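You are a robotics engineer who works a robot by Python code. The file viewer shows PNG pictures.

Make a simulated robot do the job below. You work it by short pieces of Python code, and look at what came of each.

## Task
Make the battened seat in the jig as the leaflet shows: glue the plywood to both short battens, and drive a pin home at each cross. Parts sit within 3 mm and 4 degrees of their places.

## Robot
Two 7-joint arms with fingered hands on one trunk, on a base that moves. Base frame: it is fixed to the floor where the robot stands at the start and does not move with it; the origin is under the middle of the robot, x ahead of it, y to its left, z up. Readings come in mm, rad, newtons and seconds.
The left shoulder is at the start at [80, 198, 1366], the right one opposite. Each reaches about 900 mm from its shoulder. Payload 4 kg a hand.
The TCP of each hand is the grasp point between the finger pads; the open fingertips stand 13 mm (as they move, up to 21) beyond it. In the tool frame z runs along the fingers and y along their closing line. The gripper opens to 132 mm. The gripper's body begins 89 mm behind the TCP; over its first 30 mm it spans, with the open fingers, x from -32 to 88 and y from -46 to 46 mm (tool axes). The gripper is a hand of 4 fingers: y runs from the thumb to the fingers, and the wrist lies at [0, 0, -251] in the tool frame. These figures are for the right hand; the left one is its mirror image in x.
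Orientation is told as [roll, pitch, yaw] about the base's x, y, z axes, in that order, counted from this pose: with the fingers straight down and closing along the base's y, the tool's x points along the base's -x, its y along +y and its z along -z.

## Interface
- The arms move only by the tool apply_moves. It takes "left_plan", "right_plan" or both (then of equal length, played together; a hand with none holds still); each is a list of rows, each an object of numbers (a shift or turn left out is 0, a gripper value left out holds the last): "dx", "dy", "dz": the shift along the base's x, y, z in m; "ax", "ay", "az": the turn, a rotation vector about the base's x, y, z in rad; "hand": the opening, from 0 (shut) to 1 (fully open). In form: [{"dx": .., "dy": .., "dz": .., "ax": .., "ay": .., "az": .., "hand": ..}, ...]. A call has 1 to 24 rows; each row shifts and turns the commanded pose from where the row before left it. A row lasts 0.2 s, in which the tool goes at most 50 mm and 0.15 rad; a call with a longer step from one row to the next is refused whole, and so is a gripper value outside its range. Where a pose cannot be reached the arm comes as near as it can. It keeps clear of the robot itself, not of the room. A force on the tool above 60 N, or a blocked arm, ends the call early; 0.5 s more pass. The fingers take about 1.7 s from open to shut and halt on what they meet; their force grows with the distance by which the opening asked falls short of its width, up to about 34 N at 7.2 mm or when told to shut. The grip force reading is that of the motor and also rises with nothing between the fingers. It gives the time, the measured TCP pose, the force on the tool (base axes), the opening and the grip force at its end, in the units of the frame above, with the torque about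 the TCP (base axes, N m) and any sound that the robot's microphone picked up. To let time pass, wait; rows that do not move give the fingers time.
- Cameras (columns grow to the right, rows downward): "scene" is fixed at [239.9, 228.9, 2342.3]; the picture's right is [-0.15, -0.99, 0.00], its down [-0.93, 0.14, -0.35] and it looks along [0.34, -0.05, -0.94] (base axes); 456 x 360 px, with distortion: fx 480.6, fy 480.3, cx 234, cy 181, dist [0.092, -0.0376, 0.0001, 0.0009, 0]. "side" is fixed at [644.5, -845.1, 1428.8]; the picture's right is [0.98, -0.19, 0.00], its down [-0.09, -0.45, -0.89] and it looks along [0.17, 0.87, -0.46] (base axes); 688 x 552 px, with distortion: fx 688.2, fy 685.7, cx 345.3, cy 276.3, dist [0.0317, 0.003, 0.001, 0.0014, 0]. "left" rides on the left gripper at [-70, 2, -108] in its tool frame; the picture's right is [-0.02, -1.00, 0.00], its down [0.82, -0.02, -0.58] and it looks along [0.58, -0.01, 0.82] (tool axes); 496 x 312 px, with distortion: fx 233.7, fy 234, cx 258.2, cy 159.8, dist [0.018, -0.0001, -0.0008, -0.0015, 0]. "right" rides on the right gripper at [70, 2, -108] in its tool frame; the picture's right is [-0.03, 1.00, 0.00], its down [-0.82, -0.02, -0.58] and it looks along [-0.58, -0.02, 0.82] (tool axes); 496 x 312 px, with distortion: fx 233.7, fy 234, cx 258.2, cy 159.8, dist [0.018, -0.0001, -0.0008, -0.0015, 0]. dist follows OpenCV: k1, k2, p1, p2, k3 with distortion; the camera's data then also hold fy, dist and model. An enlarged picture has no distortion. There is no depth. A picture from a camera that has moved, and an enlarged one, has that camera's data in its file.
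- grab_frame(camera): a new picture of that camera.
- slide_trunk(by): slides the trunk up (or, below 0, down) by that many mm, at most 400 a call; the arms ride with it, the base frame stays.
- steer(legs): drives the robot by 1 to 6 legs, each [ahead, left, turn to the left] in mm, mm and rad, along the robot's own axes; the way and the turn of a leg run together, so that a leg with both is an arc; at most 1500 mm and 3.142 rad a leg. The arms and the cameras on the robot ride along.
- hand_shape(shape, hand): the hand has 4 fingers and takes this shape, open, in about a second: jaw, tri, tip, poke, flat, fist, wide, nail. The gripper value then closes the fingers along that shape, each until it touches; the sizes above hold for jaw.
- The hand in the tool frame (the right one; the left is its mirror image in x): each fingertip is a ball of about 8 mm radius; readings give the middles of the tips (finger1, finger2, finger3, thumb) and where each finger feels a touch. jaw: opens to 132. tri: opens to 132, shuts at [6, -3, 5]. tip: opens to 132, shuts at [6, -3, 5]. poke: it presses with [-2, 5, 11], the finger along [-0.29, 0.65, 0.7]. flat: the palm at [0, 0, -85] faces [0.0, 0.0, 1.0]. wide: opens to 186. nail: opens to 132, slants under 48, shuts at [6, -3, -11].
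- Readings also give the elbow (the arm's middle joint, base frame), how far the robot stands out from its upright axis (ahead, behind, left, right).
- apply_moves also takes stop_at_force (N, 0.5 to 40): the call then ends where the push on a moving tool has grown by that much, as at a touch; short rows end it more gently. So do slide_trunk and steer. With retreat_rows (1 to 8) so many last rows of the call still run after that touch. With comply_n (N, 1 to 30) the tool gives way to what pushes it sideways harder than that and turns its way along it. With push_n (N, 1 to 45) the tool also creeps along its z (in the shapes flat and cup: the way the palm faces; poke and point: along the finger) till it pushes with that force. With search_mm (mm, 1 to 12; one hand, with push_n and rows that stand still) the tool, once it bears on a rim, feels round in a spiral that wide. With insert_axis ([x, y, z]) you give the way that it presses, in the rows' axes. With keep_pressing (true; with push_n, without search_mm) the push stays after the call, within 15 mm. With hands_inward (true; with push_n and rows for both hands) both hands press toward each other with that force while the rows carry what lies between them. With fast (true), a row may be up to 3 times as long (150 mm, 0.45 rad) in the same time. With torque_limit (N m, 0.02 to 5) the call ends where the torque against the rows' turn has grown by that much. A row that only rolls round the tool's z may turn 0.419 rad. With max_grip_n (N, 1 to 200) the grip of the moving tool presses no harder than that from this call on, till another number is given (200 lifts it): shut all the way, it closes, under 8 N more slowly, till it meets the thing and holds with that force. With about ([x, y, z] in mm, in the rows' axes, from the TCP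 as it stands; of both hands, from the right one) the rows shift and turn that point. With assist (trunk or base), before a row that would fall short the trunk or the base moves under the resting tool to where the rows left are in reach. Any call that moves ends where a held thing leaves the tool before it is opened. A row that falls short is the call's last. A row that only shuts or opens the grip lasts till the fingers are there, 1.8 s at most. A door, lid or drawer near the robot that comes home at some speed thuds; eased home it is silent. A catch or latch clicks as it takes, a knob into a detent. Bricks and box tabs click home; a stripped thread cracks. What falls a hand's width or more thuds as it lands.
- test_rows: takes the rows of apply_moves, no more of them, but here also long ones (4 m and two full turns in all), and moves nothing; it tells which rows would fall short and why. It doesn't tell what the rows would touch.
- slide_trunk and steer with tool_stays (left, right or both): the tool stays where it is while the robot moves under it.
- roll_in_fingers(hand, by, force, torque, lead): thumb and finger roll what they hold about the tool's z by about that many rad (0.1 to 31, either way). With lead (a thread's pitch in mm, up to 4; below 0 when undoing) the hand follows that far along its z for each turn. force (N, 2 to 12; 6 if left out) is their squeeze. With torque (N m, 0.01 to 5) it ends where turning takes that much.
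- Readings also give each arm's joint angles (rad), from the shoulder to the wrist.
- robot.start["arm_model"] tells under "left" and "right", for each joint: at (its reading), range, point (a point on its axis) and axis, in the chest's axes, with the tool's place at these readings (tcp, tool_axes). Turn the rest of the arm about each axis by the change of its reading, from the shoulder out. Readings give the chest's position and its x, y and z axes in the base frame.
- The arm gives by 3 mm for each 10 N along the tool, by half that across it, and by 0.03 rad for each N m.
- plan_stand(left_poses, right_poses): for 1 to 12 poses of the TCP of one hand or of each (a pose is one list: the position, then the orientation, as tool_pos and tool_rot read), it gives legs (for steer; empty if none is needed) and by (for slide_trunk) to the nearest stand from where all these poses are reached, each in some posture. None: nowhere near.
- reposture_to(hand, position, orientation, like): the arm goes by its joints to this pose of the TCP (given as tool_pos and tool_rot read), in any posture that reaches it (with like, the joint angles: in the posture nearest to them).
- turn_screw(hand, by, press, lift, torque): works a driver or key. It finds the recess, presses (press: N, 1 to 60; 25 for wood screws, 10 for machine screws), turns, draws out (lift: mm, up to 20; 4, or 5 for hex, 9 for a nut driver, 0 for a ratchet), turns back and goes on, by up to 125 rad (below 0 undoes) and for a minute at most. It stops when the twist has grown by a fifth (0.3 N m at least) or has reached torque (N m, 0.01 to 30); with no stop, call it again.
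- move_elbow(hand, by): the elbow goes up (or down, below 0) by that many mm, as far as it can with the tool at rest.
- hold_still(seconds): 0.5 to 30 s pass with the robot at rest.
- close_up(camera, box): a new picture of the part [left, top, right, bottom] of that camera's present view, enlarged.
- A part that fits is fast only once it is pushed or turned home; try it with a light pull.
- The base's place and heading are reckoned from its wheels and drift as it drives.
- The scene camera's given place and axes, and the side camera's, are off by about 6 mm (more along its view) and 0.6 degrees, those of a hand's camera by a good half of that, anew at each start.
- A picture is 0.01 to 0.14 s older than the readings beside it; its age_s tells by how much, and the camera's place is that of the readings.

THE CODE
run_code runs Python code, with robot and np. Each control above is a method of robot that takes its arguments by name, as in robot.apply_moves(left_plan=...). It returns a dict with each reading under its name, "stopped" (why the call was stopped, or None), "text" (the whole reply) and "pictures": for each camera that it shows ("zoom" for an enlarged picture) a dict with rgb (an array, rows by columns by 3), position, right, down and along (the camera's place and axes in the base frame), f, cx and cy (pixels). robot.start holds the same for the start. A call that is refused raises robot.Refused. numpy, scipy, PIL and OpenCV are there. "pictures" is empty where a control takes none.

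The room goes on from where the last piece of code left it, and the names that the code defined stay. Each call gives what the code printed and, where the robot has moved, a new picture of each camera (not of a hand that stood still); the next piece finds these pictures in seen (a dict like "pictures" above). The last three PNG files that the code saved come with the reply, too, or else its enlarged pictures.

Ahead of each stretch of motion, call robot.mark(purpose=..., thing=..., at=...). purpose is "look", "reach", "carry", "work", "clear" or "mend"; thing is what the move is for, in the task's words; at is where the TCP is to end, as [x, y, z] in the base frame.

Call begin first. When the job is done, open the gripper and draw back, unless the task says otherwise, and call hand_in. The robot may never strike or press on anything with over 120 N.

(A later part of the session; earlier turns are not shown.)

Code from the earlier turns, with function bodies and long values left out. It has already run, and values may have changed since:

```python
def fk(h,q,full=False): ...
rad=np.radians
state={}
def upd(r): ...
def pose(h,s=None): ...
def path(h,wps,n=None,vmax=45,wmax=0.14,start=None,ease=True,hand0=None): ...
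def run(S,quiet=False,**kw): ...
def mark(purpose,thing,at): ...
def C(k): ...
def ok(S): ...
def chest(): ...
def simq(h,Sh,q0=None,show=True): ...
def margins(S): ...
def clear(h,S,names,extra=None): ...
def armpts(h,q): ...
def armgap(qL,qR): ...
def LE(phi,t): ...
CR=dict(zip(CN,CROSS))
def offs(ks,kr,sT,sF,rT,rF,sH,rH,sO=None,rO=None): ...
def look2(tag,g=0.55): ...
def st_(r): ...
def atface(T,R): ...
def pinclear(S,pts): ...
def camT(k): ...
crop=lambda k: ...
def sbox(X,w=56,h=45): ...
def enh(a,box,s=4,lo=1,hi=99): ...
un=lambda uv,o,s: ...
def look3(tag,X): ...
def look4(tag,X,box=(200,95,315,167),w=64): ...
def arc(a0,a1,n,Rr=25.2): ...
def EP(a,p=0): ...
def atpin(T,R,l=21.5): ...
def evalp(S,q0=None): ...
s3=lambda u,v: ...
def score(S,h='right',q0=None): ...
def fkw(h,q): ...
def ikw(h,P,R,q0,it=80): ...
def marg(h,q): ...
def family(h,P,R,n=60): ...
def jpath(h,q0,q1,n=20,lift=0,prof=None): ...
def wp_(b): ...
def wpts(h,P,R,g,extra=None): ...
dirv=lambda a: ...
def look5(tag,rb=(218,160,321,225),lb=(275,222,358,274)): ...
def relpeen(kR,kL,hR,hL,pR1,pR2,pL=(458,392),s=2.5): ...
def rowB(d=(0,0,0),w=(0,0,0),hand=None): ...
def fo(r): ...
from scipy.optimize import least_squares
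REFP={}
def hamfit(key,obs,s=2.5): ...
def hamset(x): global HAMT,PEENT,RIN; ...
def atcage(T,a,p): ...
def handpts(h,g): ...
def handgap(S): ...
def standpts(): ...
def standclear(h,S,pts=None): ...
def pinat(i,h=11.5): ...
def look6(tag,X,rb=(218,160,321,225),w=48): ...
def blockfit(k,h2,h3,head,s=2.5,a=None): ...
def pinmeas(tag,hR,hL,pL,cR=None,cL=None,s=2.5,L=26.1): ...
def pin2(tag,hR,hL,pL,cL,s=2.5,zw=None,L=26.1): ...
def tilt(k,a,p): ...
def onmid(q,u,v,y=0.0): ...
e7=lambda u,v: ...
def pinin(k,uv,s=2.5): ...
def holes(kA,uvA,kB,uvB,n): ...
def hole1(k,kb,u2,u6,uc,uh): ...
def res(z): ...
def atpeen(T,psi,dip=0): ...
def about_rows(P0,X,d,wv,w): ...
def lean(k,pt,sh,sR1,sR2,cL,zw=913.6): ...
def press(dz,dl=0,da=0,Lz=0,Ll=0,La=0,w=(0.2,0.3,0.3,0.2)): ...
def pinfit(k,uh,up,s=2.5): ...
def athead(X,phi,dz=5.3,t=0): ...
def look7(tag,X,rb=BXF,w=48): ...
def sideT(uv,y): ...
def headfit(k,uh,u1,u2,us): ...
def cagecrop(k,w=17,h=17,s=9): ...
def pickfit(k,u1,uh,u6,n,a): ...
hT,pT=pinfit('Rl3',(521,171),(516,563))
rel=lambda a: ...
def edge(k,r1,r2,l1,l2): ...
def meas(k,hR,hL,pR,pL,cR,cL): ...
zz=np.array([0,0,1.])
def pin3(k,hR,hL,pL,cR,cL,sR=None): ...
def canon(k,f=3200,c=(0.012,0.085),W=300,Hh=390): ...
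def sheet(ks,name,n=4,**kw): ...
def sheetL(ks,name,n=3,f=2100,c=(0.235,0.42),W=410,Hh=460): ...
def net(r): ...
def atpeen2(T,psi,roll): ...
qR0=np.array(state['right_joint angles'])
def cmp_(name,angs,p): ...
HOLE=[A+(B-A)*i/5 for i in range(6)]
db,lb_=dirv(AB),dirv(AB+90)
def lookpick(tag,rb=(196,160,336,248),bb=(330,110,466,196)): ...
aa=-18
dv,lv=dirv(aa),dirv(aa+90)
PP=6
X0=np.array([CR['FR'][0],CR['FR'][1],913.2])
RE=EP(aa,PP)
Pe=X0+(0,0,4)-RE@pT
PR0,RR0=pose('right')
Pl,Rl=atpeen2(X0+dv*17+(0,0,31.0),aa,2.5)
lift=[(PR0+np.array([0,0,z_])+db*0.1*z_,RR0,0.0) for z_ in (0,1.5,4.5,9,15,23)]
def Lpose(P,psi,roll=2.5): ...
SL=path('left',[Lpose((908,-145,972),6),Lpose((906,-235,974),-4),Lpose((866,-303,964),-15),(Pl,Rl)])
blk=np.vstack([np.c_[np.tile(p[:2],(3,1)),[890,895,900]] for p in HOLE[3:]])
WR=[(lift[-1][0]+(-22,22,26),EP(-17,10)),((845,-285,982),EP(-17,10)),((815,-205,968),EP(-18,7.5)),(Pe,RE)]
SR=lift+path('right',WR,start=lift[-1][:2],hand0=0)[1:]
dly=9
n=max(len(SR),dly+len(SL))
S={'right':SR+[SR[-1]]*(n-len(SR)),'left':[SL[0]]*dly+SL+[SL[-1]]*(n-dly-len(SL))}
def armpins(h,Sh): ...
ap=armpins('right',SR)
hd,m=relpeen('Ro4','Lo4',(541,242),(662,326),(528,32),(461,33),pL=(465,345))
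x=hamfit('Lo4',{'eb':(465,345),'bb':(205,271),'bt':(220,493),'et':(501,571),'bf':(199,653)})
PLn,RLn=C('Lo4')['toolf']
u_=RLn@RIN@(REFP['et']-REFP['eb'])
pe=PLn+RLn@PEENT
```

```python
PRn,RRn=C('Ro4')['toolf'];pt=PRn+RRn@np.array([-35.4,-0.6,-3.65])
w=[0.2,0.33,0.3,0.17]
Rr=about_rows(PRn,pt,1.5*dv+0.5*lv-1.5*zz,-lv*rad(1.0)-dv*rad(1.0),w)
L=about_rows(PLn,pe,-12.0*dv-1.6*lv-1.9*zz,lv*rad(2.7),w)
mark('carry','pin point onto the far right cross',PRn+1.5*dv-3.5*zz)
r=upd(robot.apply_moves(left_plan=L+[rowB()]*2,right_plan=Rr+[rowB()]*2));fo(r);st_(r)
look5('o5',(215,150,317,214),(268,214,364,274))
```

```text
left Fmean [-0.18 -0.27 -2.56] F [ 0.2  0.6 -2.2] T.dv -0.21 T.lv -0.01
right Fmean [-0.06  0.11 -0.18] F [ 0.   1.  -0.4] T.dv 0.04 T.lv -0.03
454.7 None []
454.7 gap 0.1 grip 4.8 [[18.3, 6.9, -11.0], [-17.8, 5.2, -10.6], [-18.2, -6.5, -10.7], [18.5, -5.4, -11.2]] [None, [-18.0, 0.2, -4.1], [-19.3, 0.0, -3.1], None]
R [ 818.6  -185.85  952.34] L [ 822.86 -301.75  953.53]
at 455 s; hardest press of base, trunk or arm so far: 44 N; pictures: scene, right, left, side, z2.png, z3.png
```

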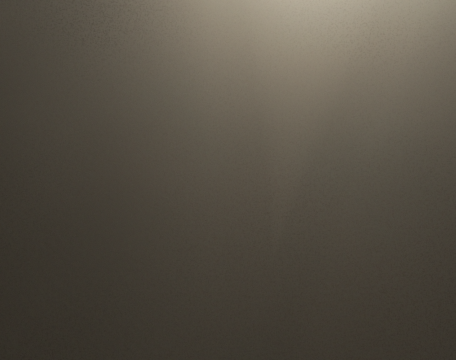

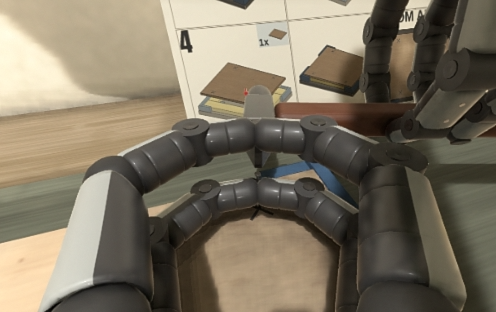

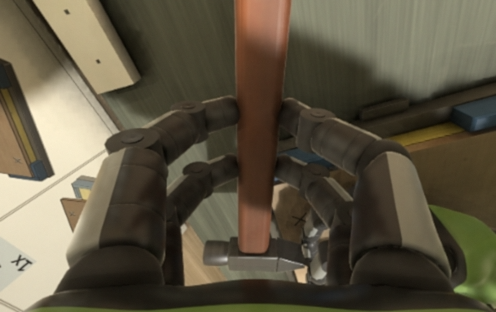

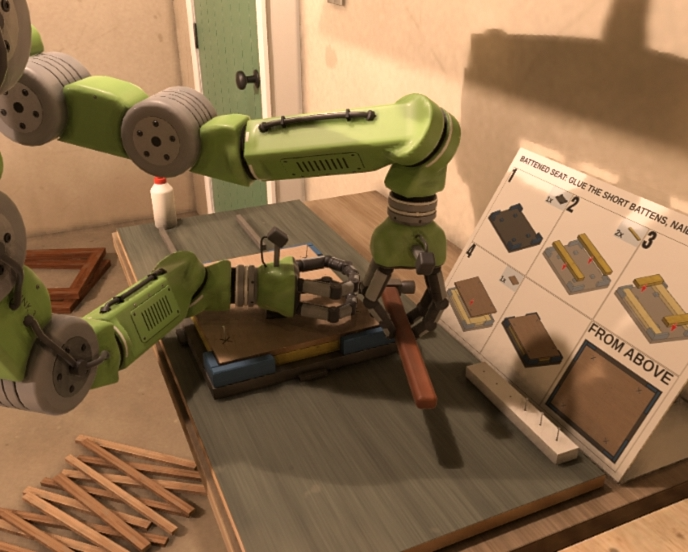

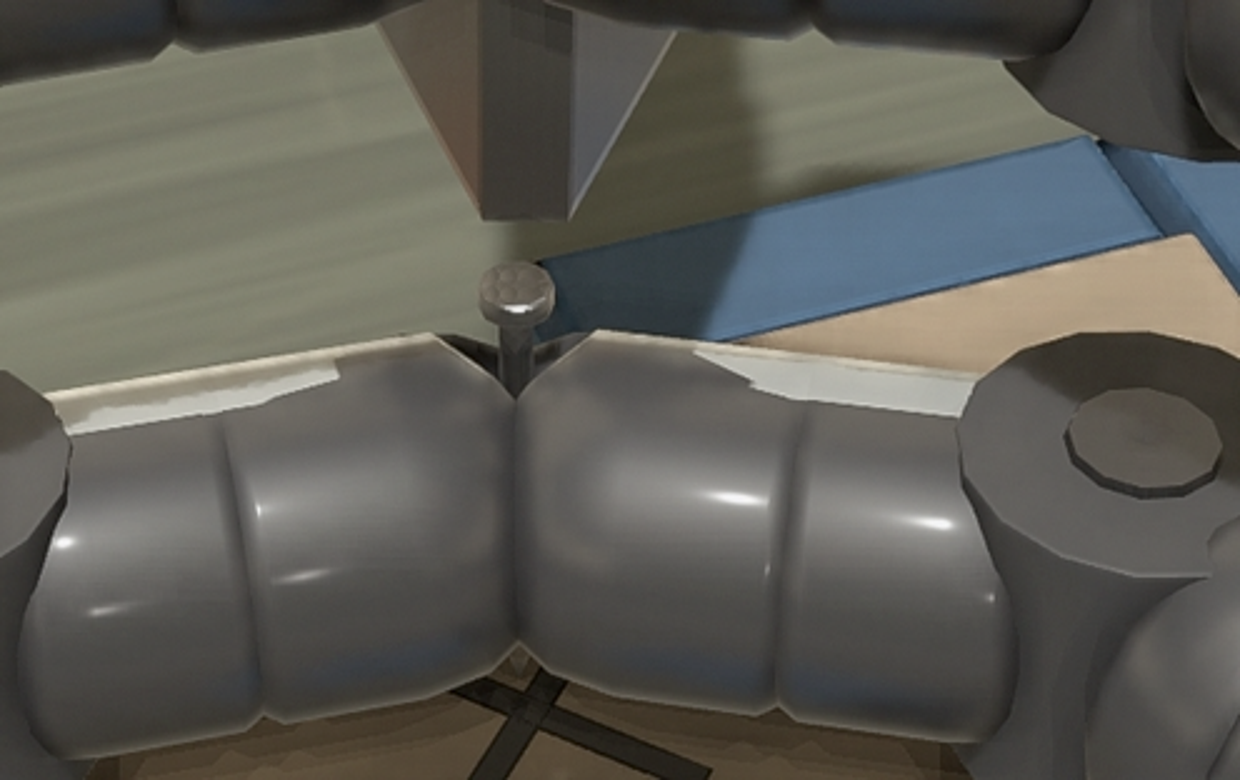

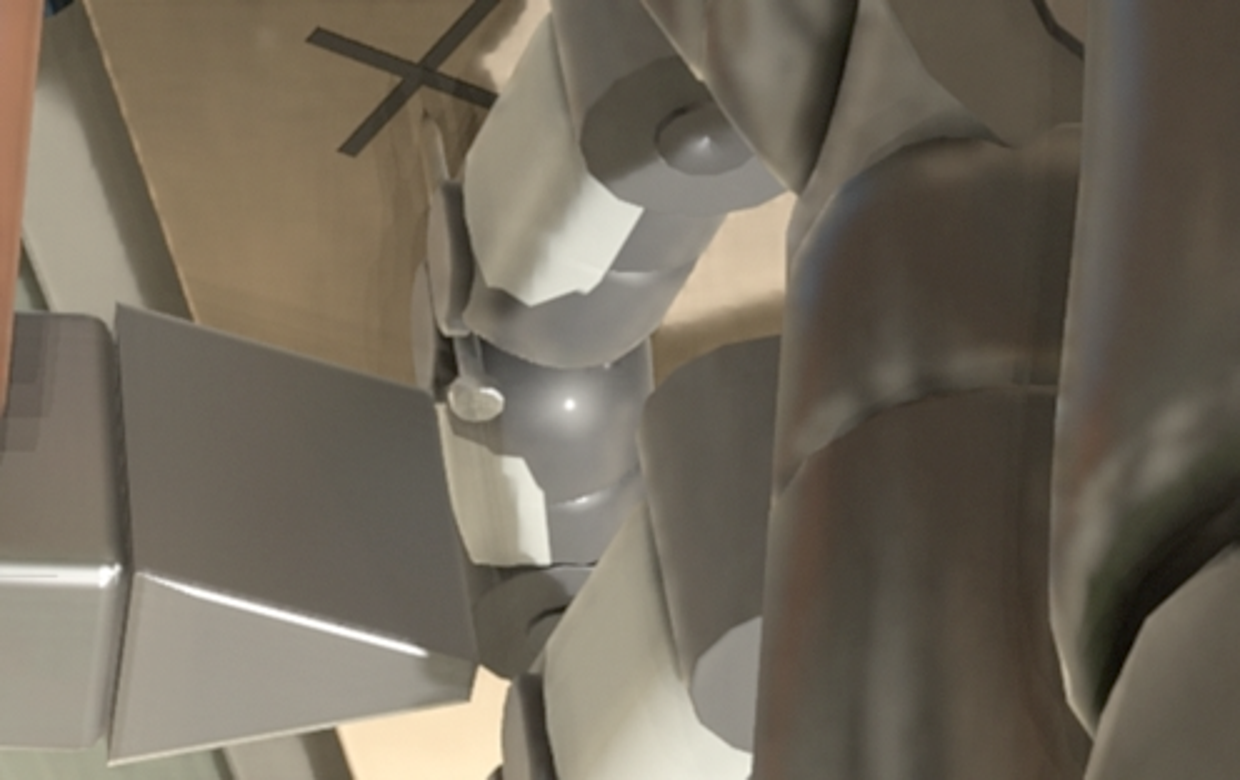

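```python
meas('o5',(516,287),(477,404),(519,678),(426,111),(531,712),(417,74))
hd,m=relpeen('Ro5','Lo5',(516,287),(477,404),(568,220),(483,219),pL=(433,393))
lean('o5',(426,111),(470,378),(517,330),(519,678),(417,74))
edge('o5',(525,220),(527,20),(433,393),(477,664));print(tilt('Ro5',aa,6))
```

```text
errs [1.1, 1.1] [1.0, 1.0] [1.0, 1.0] len 25.9 cross [ 812.2  -184.73  913.01]
point-cross [-0.17  0.59  3.04] head-point [ 1.82 -0.35 25.85] head-balls [ 8.09 -0.52  6.46]
head [ 813.84 -185.01  941.91] [1.1, 1.1] peen along 3.69 left -0.47 up 0.87 [1.1, 1.1]
o5 lean along 4.5 left -0.8 deg | along if no side lean 4.3 point-cross [-1.23  4.12]
o5 edge top leans along 4.1 left -1.4 deg
[-0.47 -0.8   0.05]
at 455 s; hardest press of base, trunk or arm so far: 44 N; pictures: none, as the robot has not moved
```

```python
L=[rowB(-1.5*dv+0.15*zz),rowB(-2.3*dv),rowB(-2.1*dv-0.3*zz),rowB(-1.0*dv-0.8*zz-0.1*lv),rowB(-0.7*zz)]
Rr=[rowB(),rowB(-0.2*lv),rowB(-0.2*lv-0.3*zz),rowB(-0.1*lv-0.8*zz),rowB(-0.7*zz)]
mark('work','start the pin at the far right cross',pose('right')[0]-7*zz)
r=upd(robot.apply_moves(left_plan=L+[rowB()]*3,right_plan=Rr+[rowB()]*3));fo(r);st_(r)
look5('o6',(215,150,317,214),(268,205,364,265))
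```

```text
left Fmean [-0.06 -0.14 -2.79] F [-0.1  0.1 -2.6] T.dv -0.16 T.lv 0.04
right Fmean [-0.6   0.1   0.23] F [0.3 0.  0.1] T.dv 0.01 T.lv -0.04
456.4 None []
456.4 gap 0.1 grip 5.4 [[18.3, 6.9, -11.0], [-17.8, 5.2, -10.6], [-18.2, -6.5, -10.7], [18.5, -5.4, -11.2]] [None, [-18.1, 1.1, -4.3], [-19.3, 0.2, -3.7], None]
R [ 817.55 -185.84  950.12] L [ 815.14 -299.78  951.39]
at 456 s; hardest press of base, trunk or arm so far: 44 N; pictures: scene, left, side, z2.png, z3.png
```

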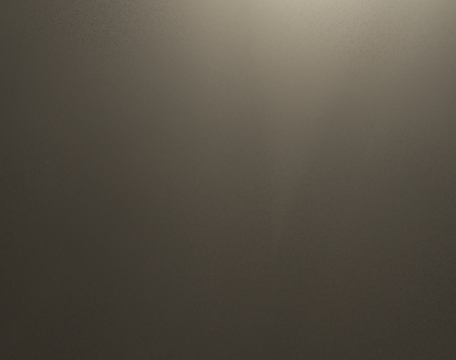

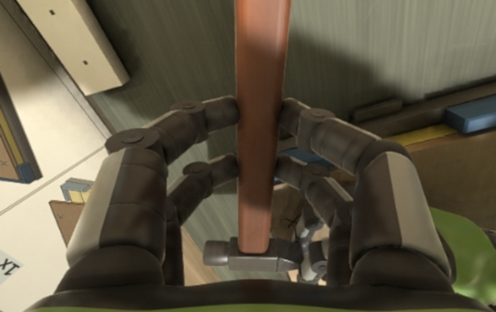

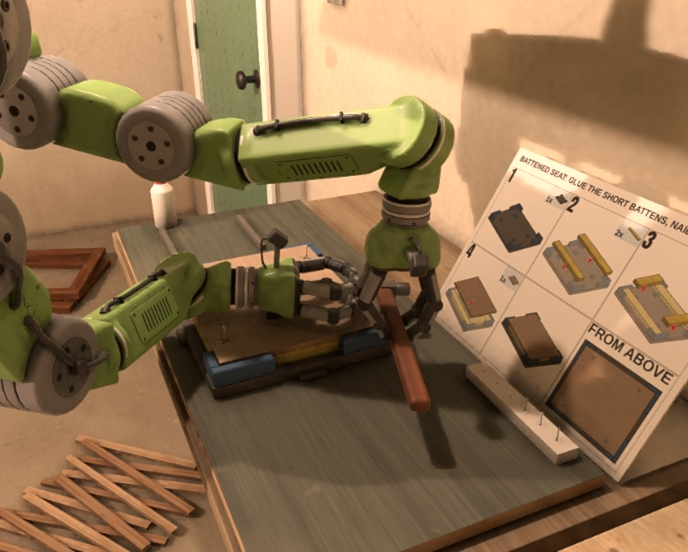

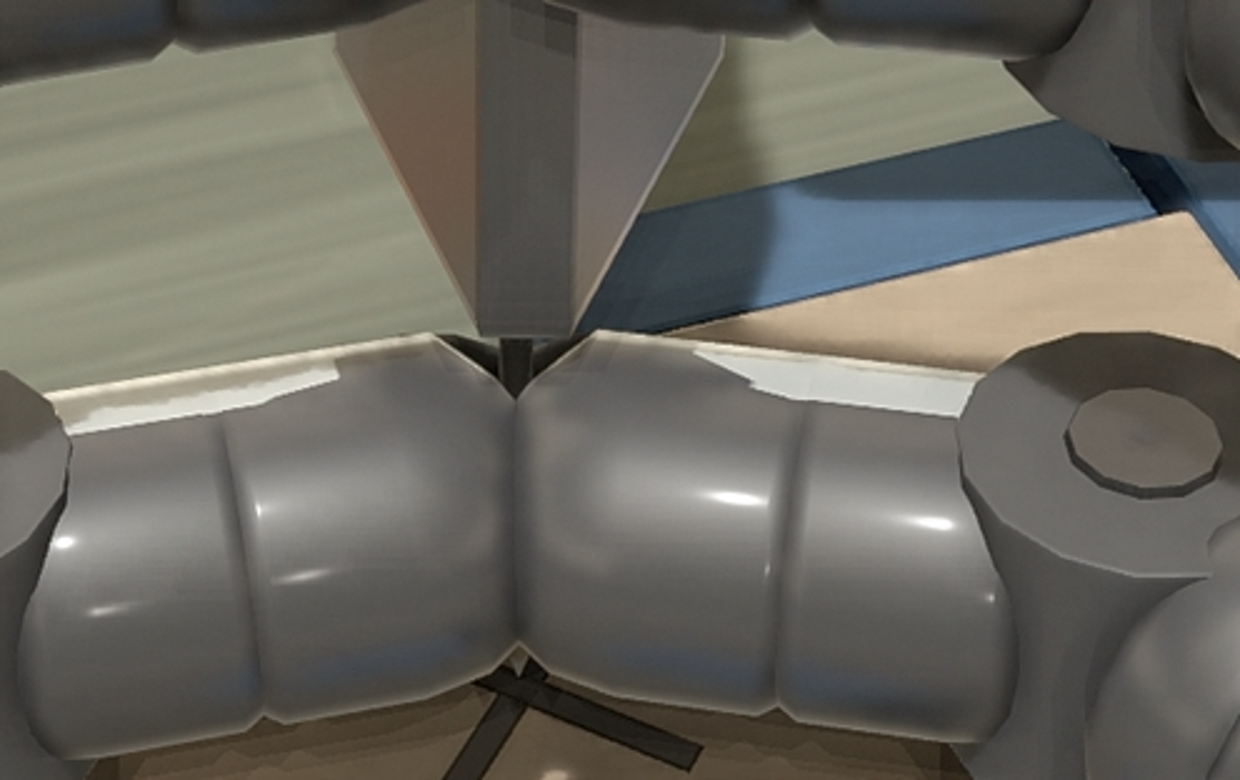

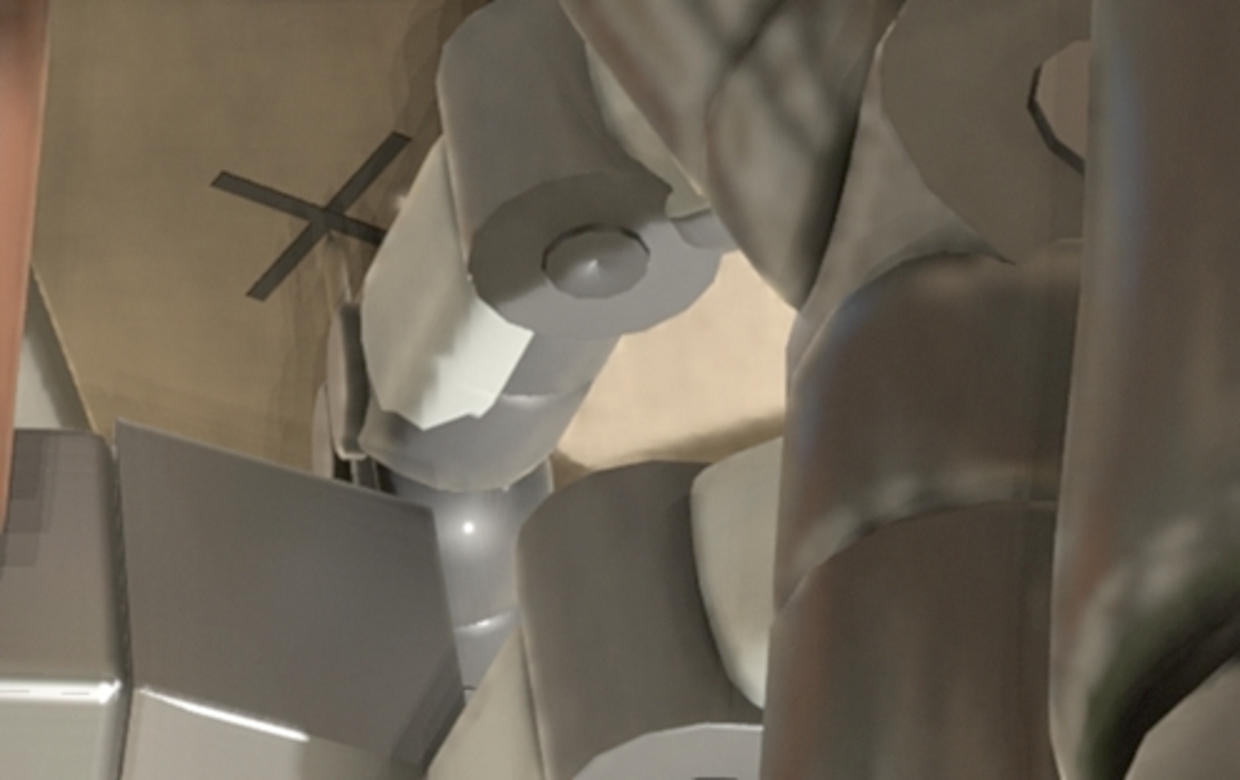

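```python
def jac(h,q):
    Cp_,Cr_=chest();P,R,pts,axs=fk(h,q,True);X=P+R@np.array([15,0,-6.])
    Jv=np.array([Cr_@np.cross(a,X-p) for a,p in zip(axs,pts)]).T;Jw=np.array([Cr_@a for a in axs]).T;return Jv,Jw
qFL=simq('right',path('right',[((800,-20,975),EP(5,8),0),((822.8,16.5,946),EP(10,6),0)]),show=False)[-1];qFR=np.array(state['right_joint angles'])
qFL=np.array(qR0);print(np.round(qFL,2),qFR)
def creep(q,c,a):
    Jv,Jw=jac('right',q);dq=c*(Jv.T@zz);d=Jv@dq;w_=np.degrees(Jw@dq);return np.array([d@dirv(a),d@dirv(a+90),d[2],w_@dirv(a),w_@dirv(a+90)])
obs=np.array([0.10,0.17,0.66,0.022,-0.036]);sd=np.array([0.03,0.03,0.03,0.008,0.008])
for lam in (1,3):
    def res(x): return np.r_[(creep(qFL,np.exp(x[:7])*1e-6,10)-obs)/sd,lam*(x[:7]-x[7]-np.array([0,0,0.5,0.5,1.5,1.5,1.5]))]
    x_=least_squares(res,np.zeros(8)).x;cc=np.exp(x_[:7])*1e-6
    print(np.round(cc*1e6,2),'FL',np.round(creep(qFL,cc,10),3),'FR',np.round(creep(qFR,cc,aa),3),'NL20',np.round(creep(np.array([-1.51,-0.33,0.42,1.3,1.11,1.39,-0.19]),cc,20),3))
```

```text
[-1.01 -0.03  0.39  1.08  1.33  0.97 -0.17] [-0.87 -0.28  0.49  1.25  1.23  1.39 -0.32]
[0.43 0.22 0.88 1.01 1.9  2.09 1.92] FL [ 0.14  0.17  0.62  0.03 -0.06] FR [ 0.07  0.19  0.49  0.04 -0.04] NL20 [ 0.06  0.18  0.45  0.03 -0.04]
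[0.45 0.38 0.79 0.87 2.01 2.   2.03] FL [ 0.15  0.19  0.61  0.03 -0.06] FR [ 0.07  0.2   0.48  0.03 -0.04] NL20 [ 0.06  0.2   0.45  0.03 -0.04]
at 456 s; hardest press of base, trunk or arm so far: 44 N; pictures: none, as the robot has not moved
```

```python
CUM={'R':np.zeros(3),'L':np.zeros(3)}
def press2(R_,L_):
    "rows given as (along,left,up) for each hand"
    f=lambda t:t[0]*dv+t[1]*lv+t[2]*zz
    r=upd(robot.apply_moves(left_plan=[rowB(f(t)) for t in L_]+[rowB()]*3,right_plan=[rowB(f(t)) for t in R_]+[rowB()]*3));fo(r);st_(r)
    CUM['R']=CUM['R']+sum(f(t) for t in R_);CUM['L']=CUM['L']+sum(f(t) for t in L_);net(r);return r
r=press2([(0.2,0,-1.0),(0,-0.1,-1.4),(0,-0.3,-1.6),(-0.1,-0.3,-1.6),(-0.2,-0.3,-1.2)],[(0.2,0.1,-1.0),(0.1,0.1,-1.0),(0,0,-0.4),(0,0,0),(0,0,0)])
look5('o7',(215,150,317,214),(268,205,364,265));print(tilt('Ro7',aa,6))
```

```text
left Fmean [ 0.37  0.06 -1.95] F [ 0.3  0.5 -2.3] T.dv -0.08 T.lv 0.02
right Fmean [-0.27 -0.06  8.65] F [-0.2 -0.5  9.5] T.dv -0.00 T.lv 0.04
458.9 None []
458.9 gap 0.1 grip 5.1 [[18.3, 6.9, -11.0], [-17.8, 5.2, -10.6], [-18.2, -6.5, -10.7], [18.5, -5.4, -11.2]] [None, [-18.4, -0.3, -3.3], [-18.8, 0.4, -3.8], None]
NET on pin: along 0.09 left 0.04 up 9.3  (0.9%, 0.4%)
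R [ 817.97 -186.21  946.79] L [ 816.66 -299.54  948.46]
[-0.82 -0.86  0.1 ]
at 459 s; hardest press of base, trunk or arm so far: 44 N; pictures: scene, right, side, z2.png, z3.png
```

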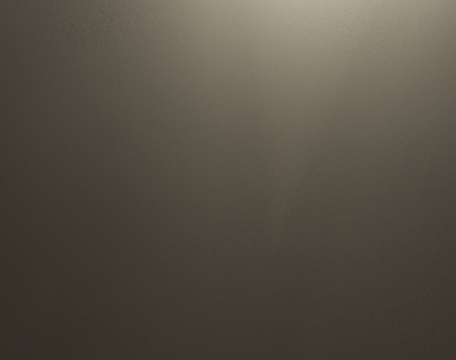

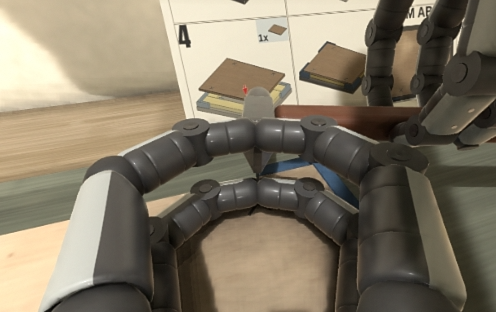

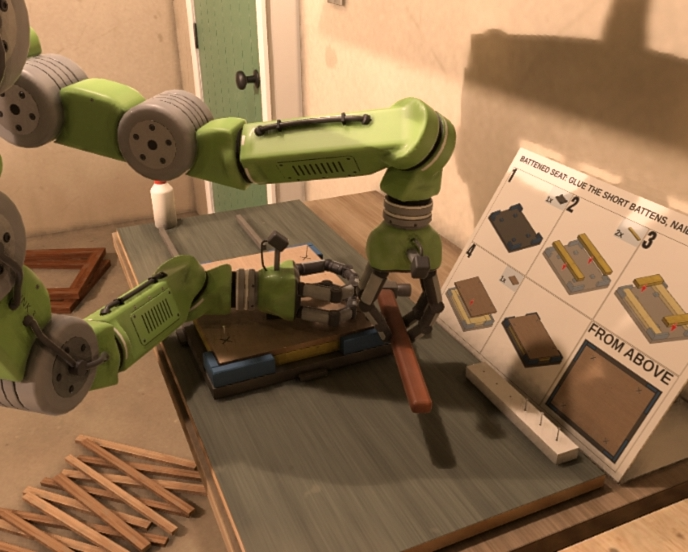

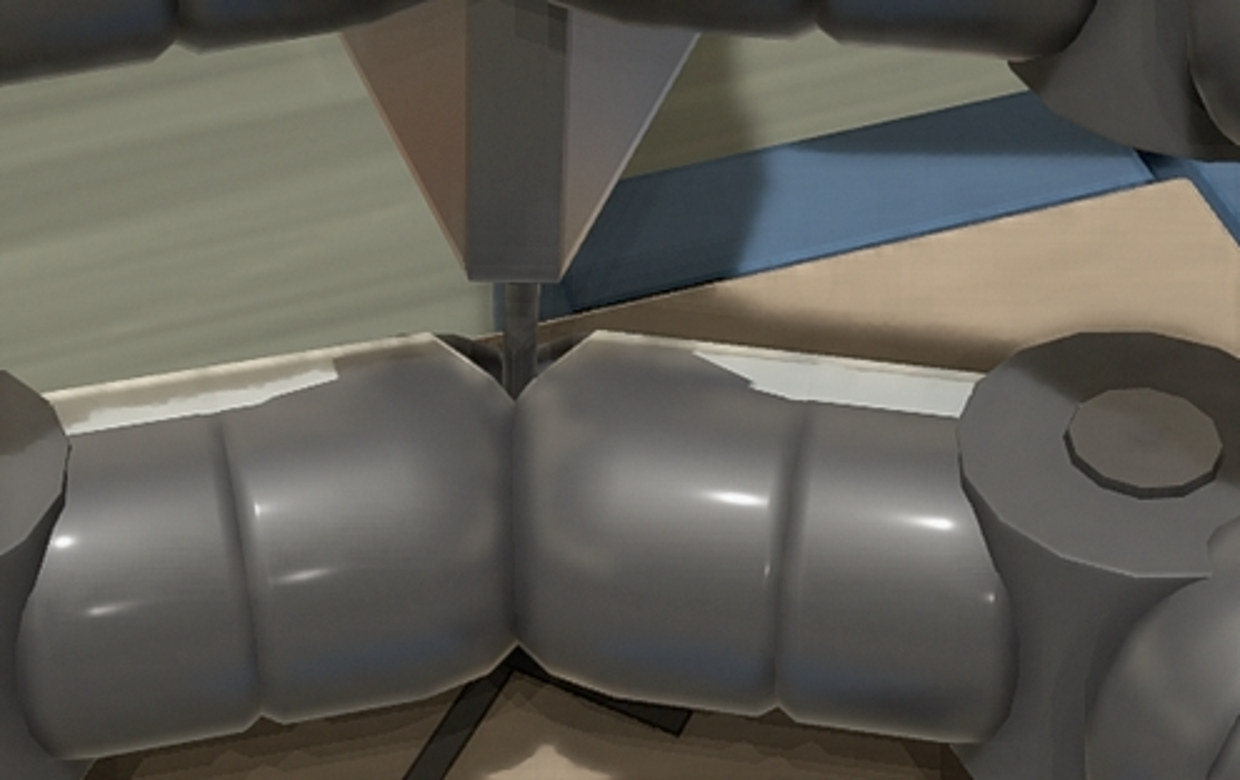

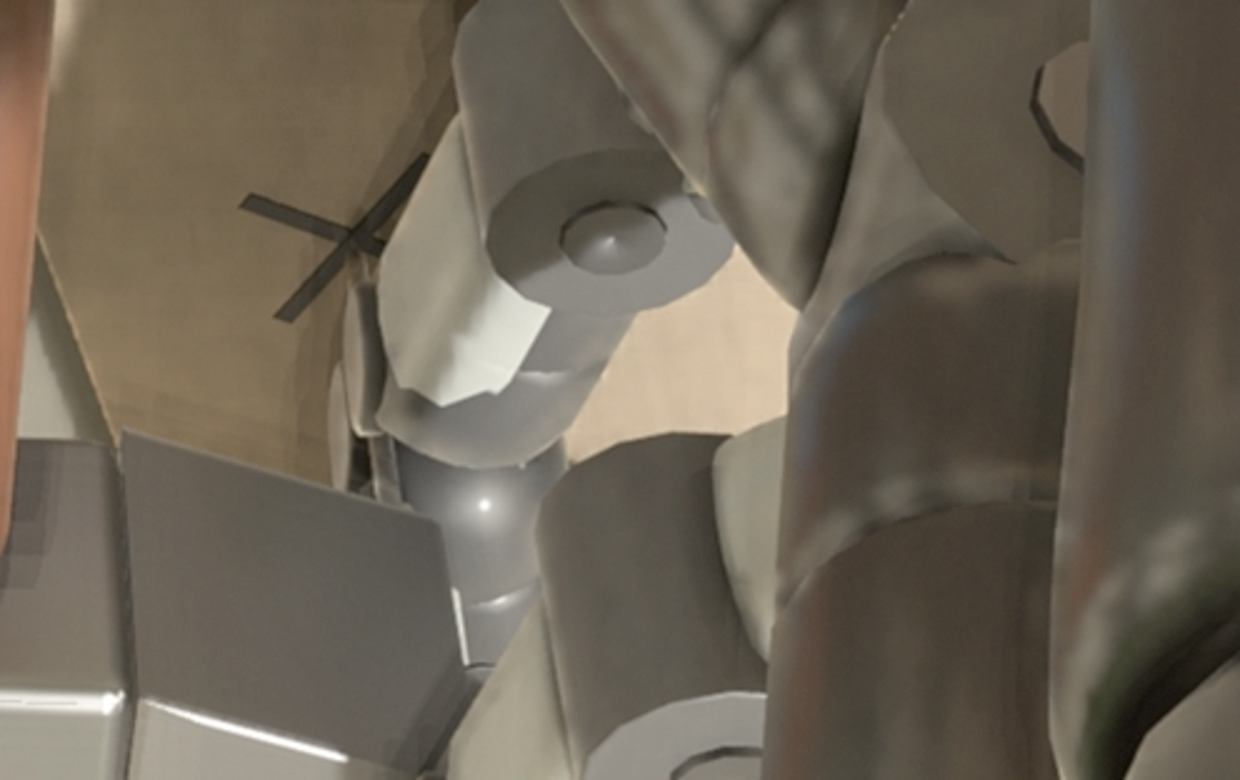

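```python
lean('o7',(358,250),(388,498),(521,286),(520,398),(354,238))
r=press(-5.0,-1.3,-0.8,Lz=-0.3,La=-0.4);net(r)
look5('o8',(215,150,317,214),(268,205,364,265));print(tilt('Ro8',aa,6))
```

```text
o7 lean along 5.5 left -1.1 deg | along if no side lean 5.3 point-cross [-0.45  1.32]
left Fmean [ 0.47  0.08 -1.73] F [ 1.2  0.8 -1.4] T.dv -0.06 T.lv 0.05
right Fmean [ 1.89 -1.33 17.64] F [ 1.6 -0.7 17.3] T.dv 0.01 T.lv 0.08
460.4 None []
460.4 gap 0.1 grip 4.8 [[18.3, 6.9, -11.0], [-17.8, 5.2, -10.6], [-18.2, -6.5, -10.7], [18.5, -5.4, -11.2]] [None, [-20.0, 0.4, -3.9], [-20.8, -1.1, -4.6], None]
NET on pin: along 2.63 left -0.46 up 18.6  (14.2%, -2.5%)
R [ 817.37 -186.15  946.54] L [ 815.7  -299.74  949.07]
[-0.58 -1.14  0.07]
at 460 s; hardest press of base, trunk or arm so far: 44 N; pictures: scene, side, z2.png, z3.png
```

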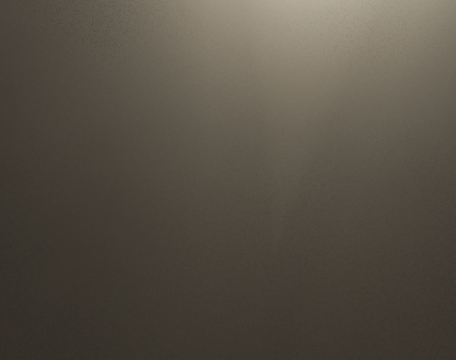

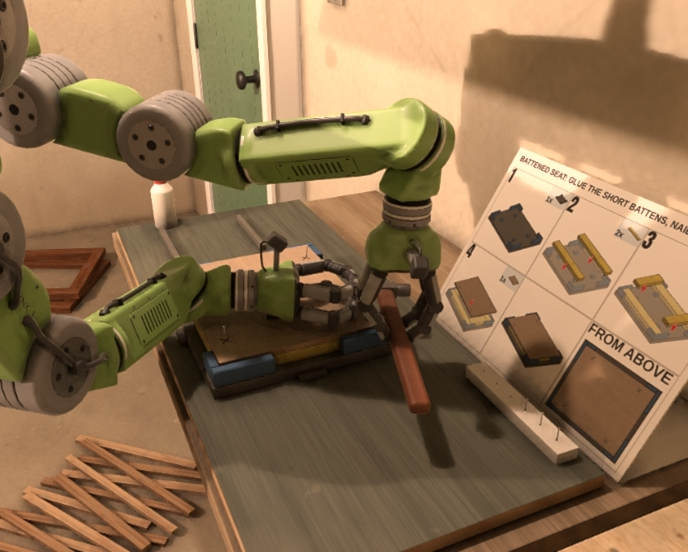

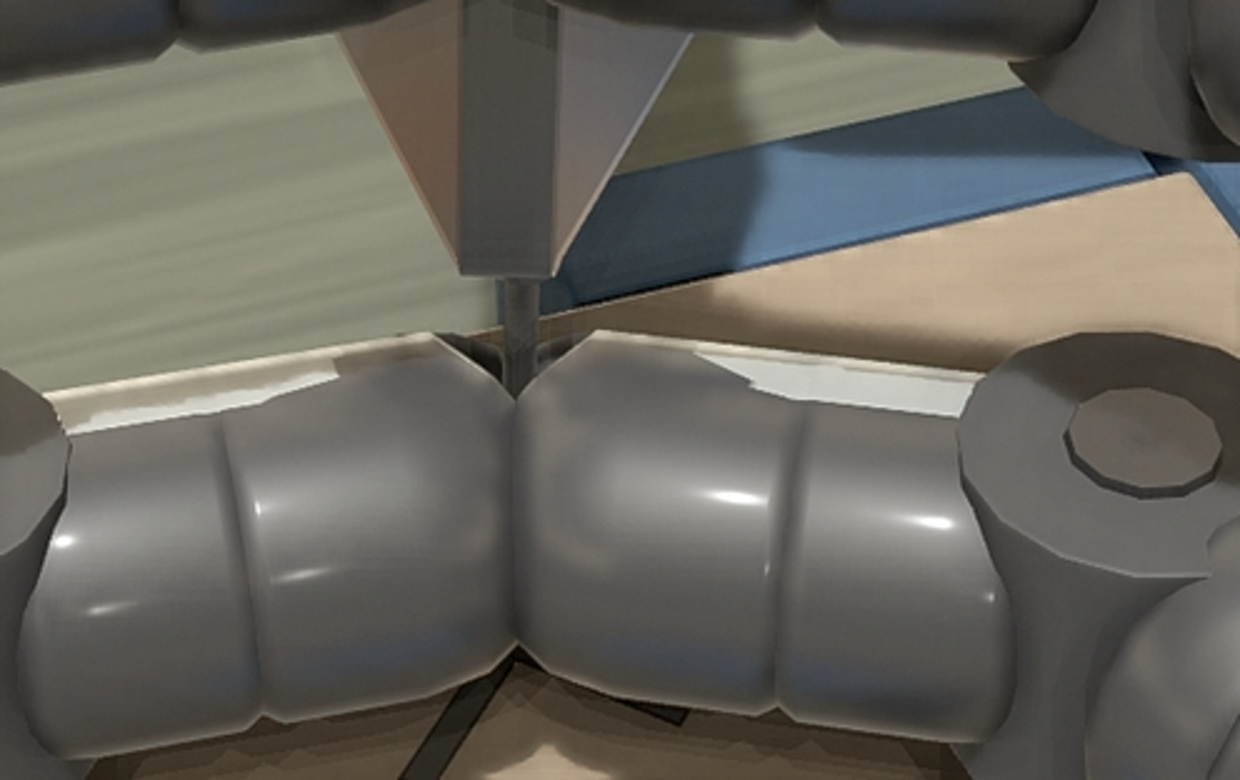

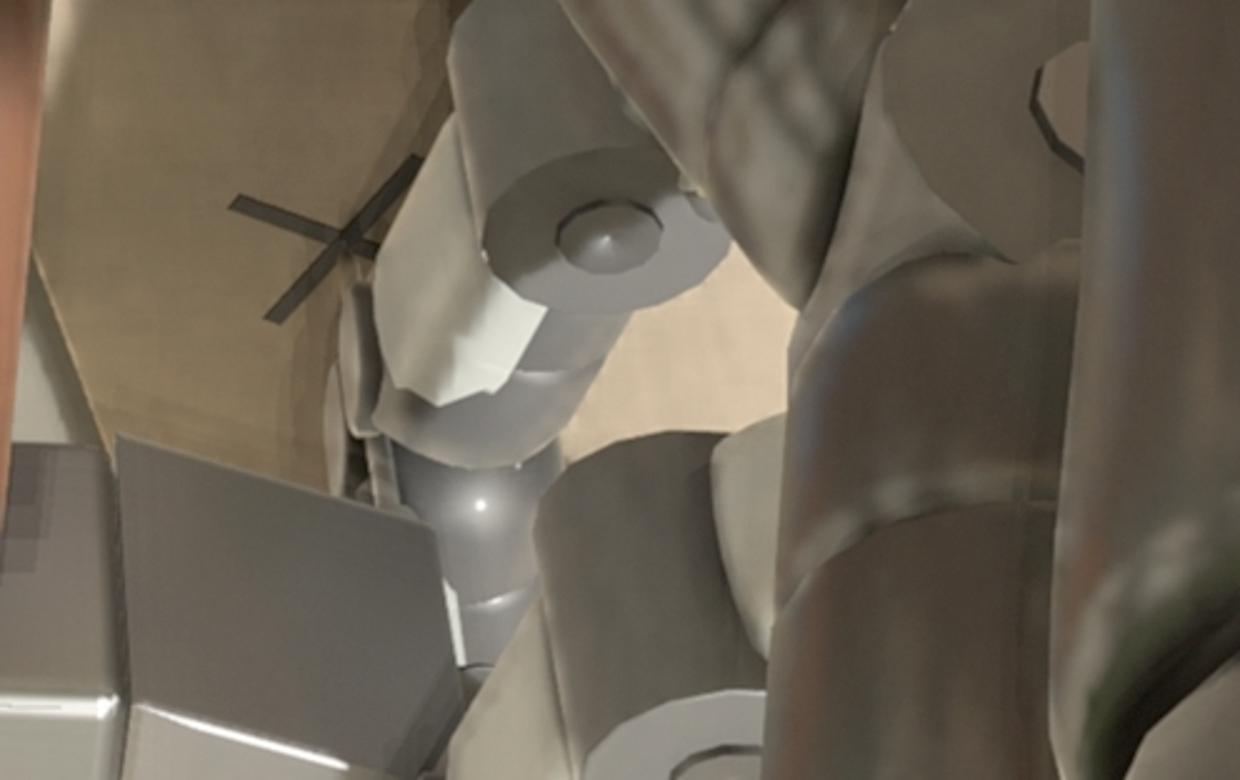

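```python
lean('o8',(350,251),(385,502),(521,282),(520,398),(344,240))
r=press(-4.6,-1.4,0.0,Lz=-0.5,La=-0.4,Ll=-0.3);net(r)
look5('o9',(215,150,317,214),(268,222,364,282));print(tilt('Ro9',aa,6))
```

```text
o8 lean along 4.5 left -1.3 deg | along if no side lean 4.3 point-cross [-0.59  1.22]
left Fmean [ 1.78  0.45 -1.68] F [ 2.1  1.3 -1.4] T.dv -0.08 T.lv 0.07
right Fmean [-0.6  -1.34 25.8 ] F [-0.4 -1.3 25.6] T.dv 0.02 T.lv 0.11
461.9 None []
461.9 gap 0.1 grip 5.1 [[18.3, 6.9, -11.0], [-17.8, 5.2, -10.6], [-18.2, -6.5, -10.7], [18.5, -5.4, -11.2]] [[14.7, 0.8, -6.2], [-16.5, -0.4, -4.4], [-19.0, 0.1, -4.5], None]
NET on pin: along 1.40 left -0.48 up 26.8  (5.2%, -1.8%)
R [ 816.25 -186.14  945.83] L [ 814.47 -299.76  948.24]
[-0.43 -1.35  0.22]
at 462 s; hardest press of base, trunk or arm so far: 44 N; pictures: scene, side, z2.png, z3.png
```

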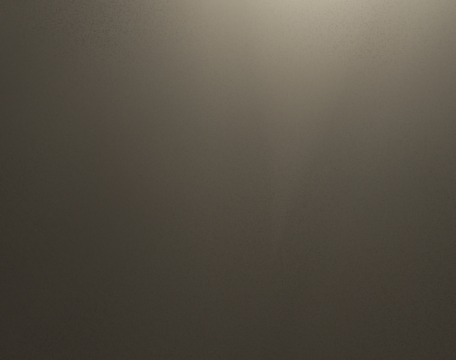

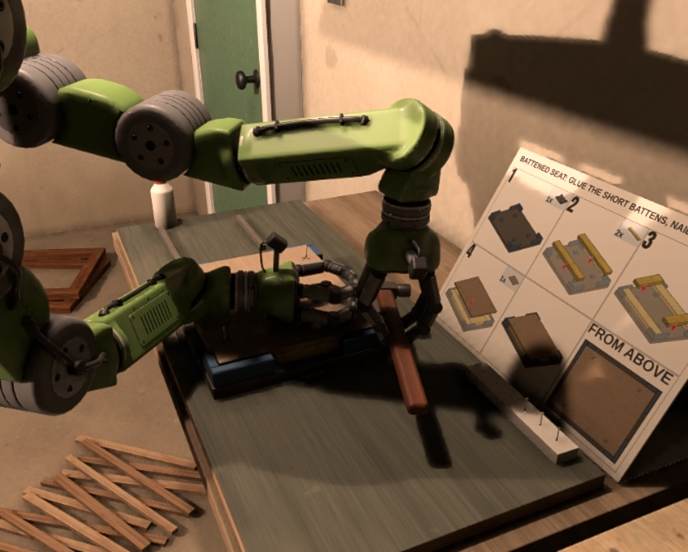

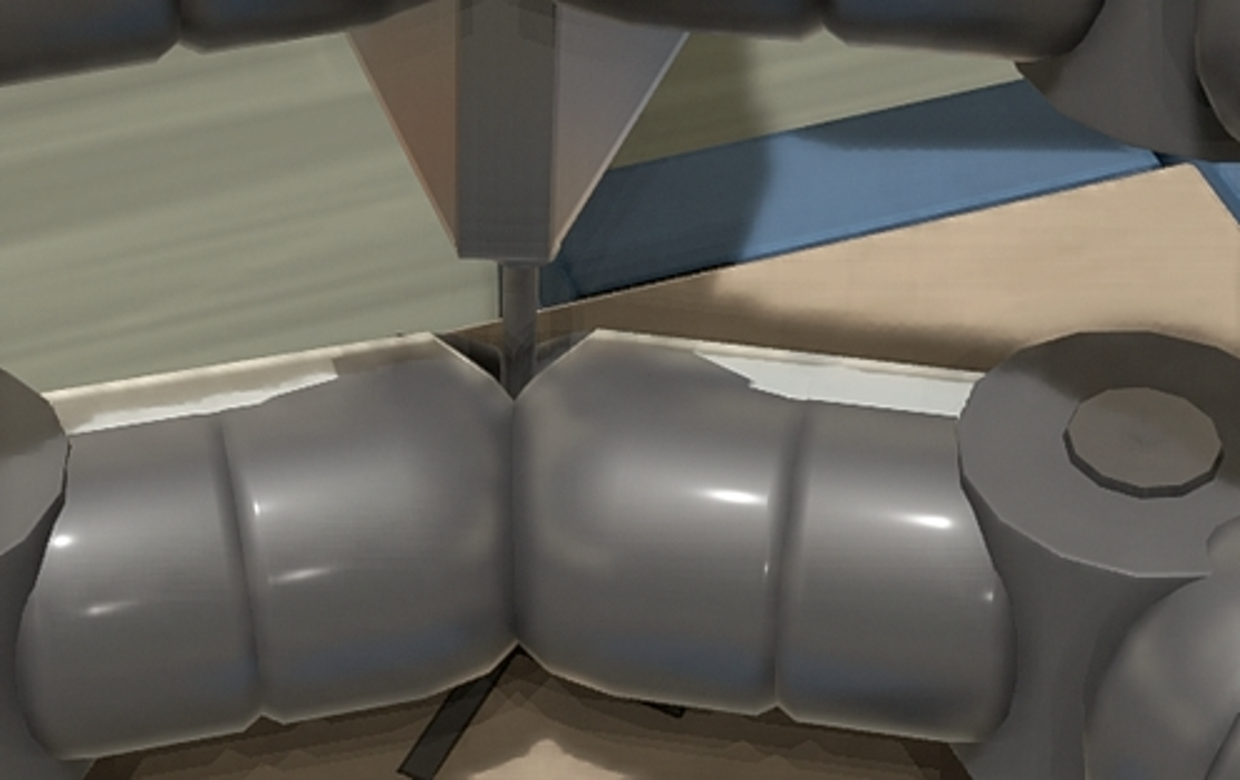

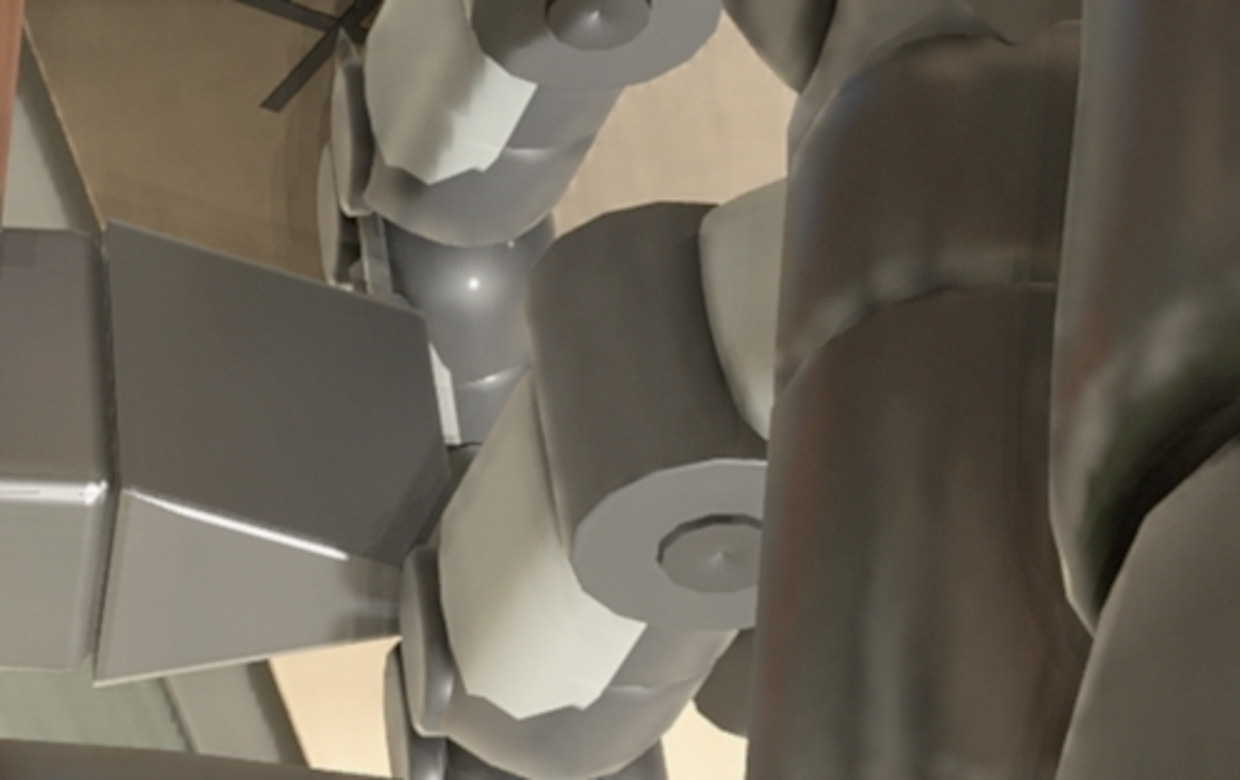

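```python
r=press(-5.5,-1.1,0.0,Lz=-1.6,La=0.0,Ll=-0.3);net(r)
look5('p0',(215,150,317,214),(268,214,364,274));print(tilt('Rp0',aa,6))
```

```text
left Fmean [ 1.71  1.2  -2.03] F [ 2.3  1.2 -1.5] T.dv -0.14 T.lv 0.03
right Fmean [-0.39 -1.85 32.44] F [-0.6 -2.3 33.6] T.dv 0.02 T.lv 0.17
463.4 None []
463.4 gap 0.1 grip 5.0 [[18.3, 6.9, -11.0], [-17.8, 5.2, -10.6], [-18.2, -6.5, -10.7], [19.9, -5.4, -12.3]] [[14.9, 1.1, -5.0], [-18.5, 0.1, -3.6], [-19.1, -1.1, -4.7], [15.2, -0.4, -6.4]]
NET on pin: along 1.46 left -0.22 up 33.1  (4.4%, -0.7%)
R [ 817.29 -186.37  942.93] L [ 814.77 -300.01  947.68]
[-0.24 -1.57  0.29]
at 463 s; hardest press of base, trunk or arm so far: 44 N; pictures: scene, side, z2.png, z3.png
```

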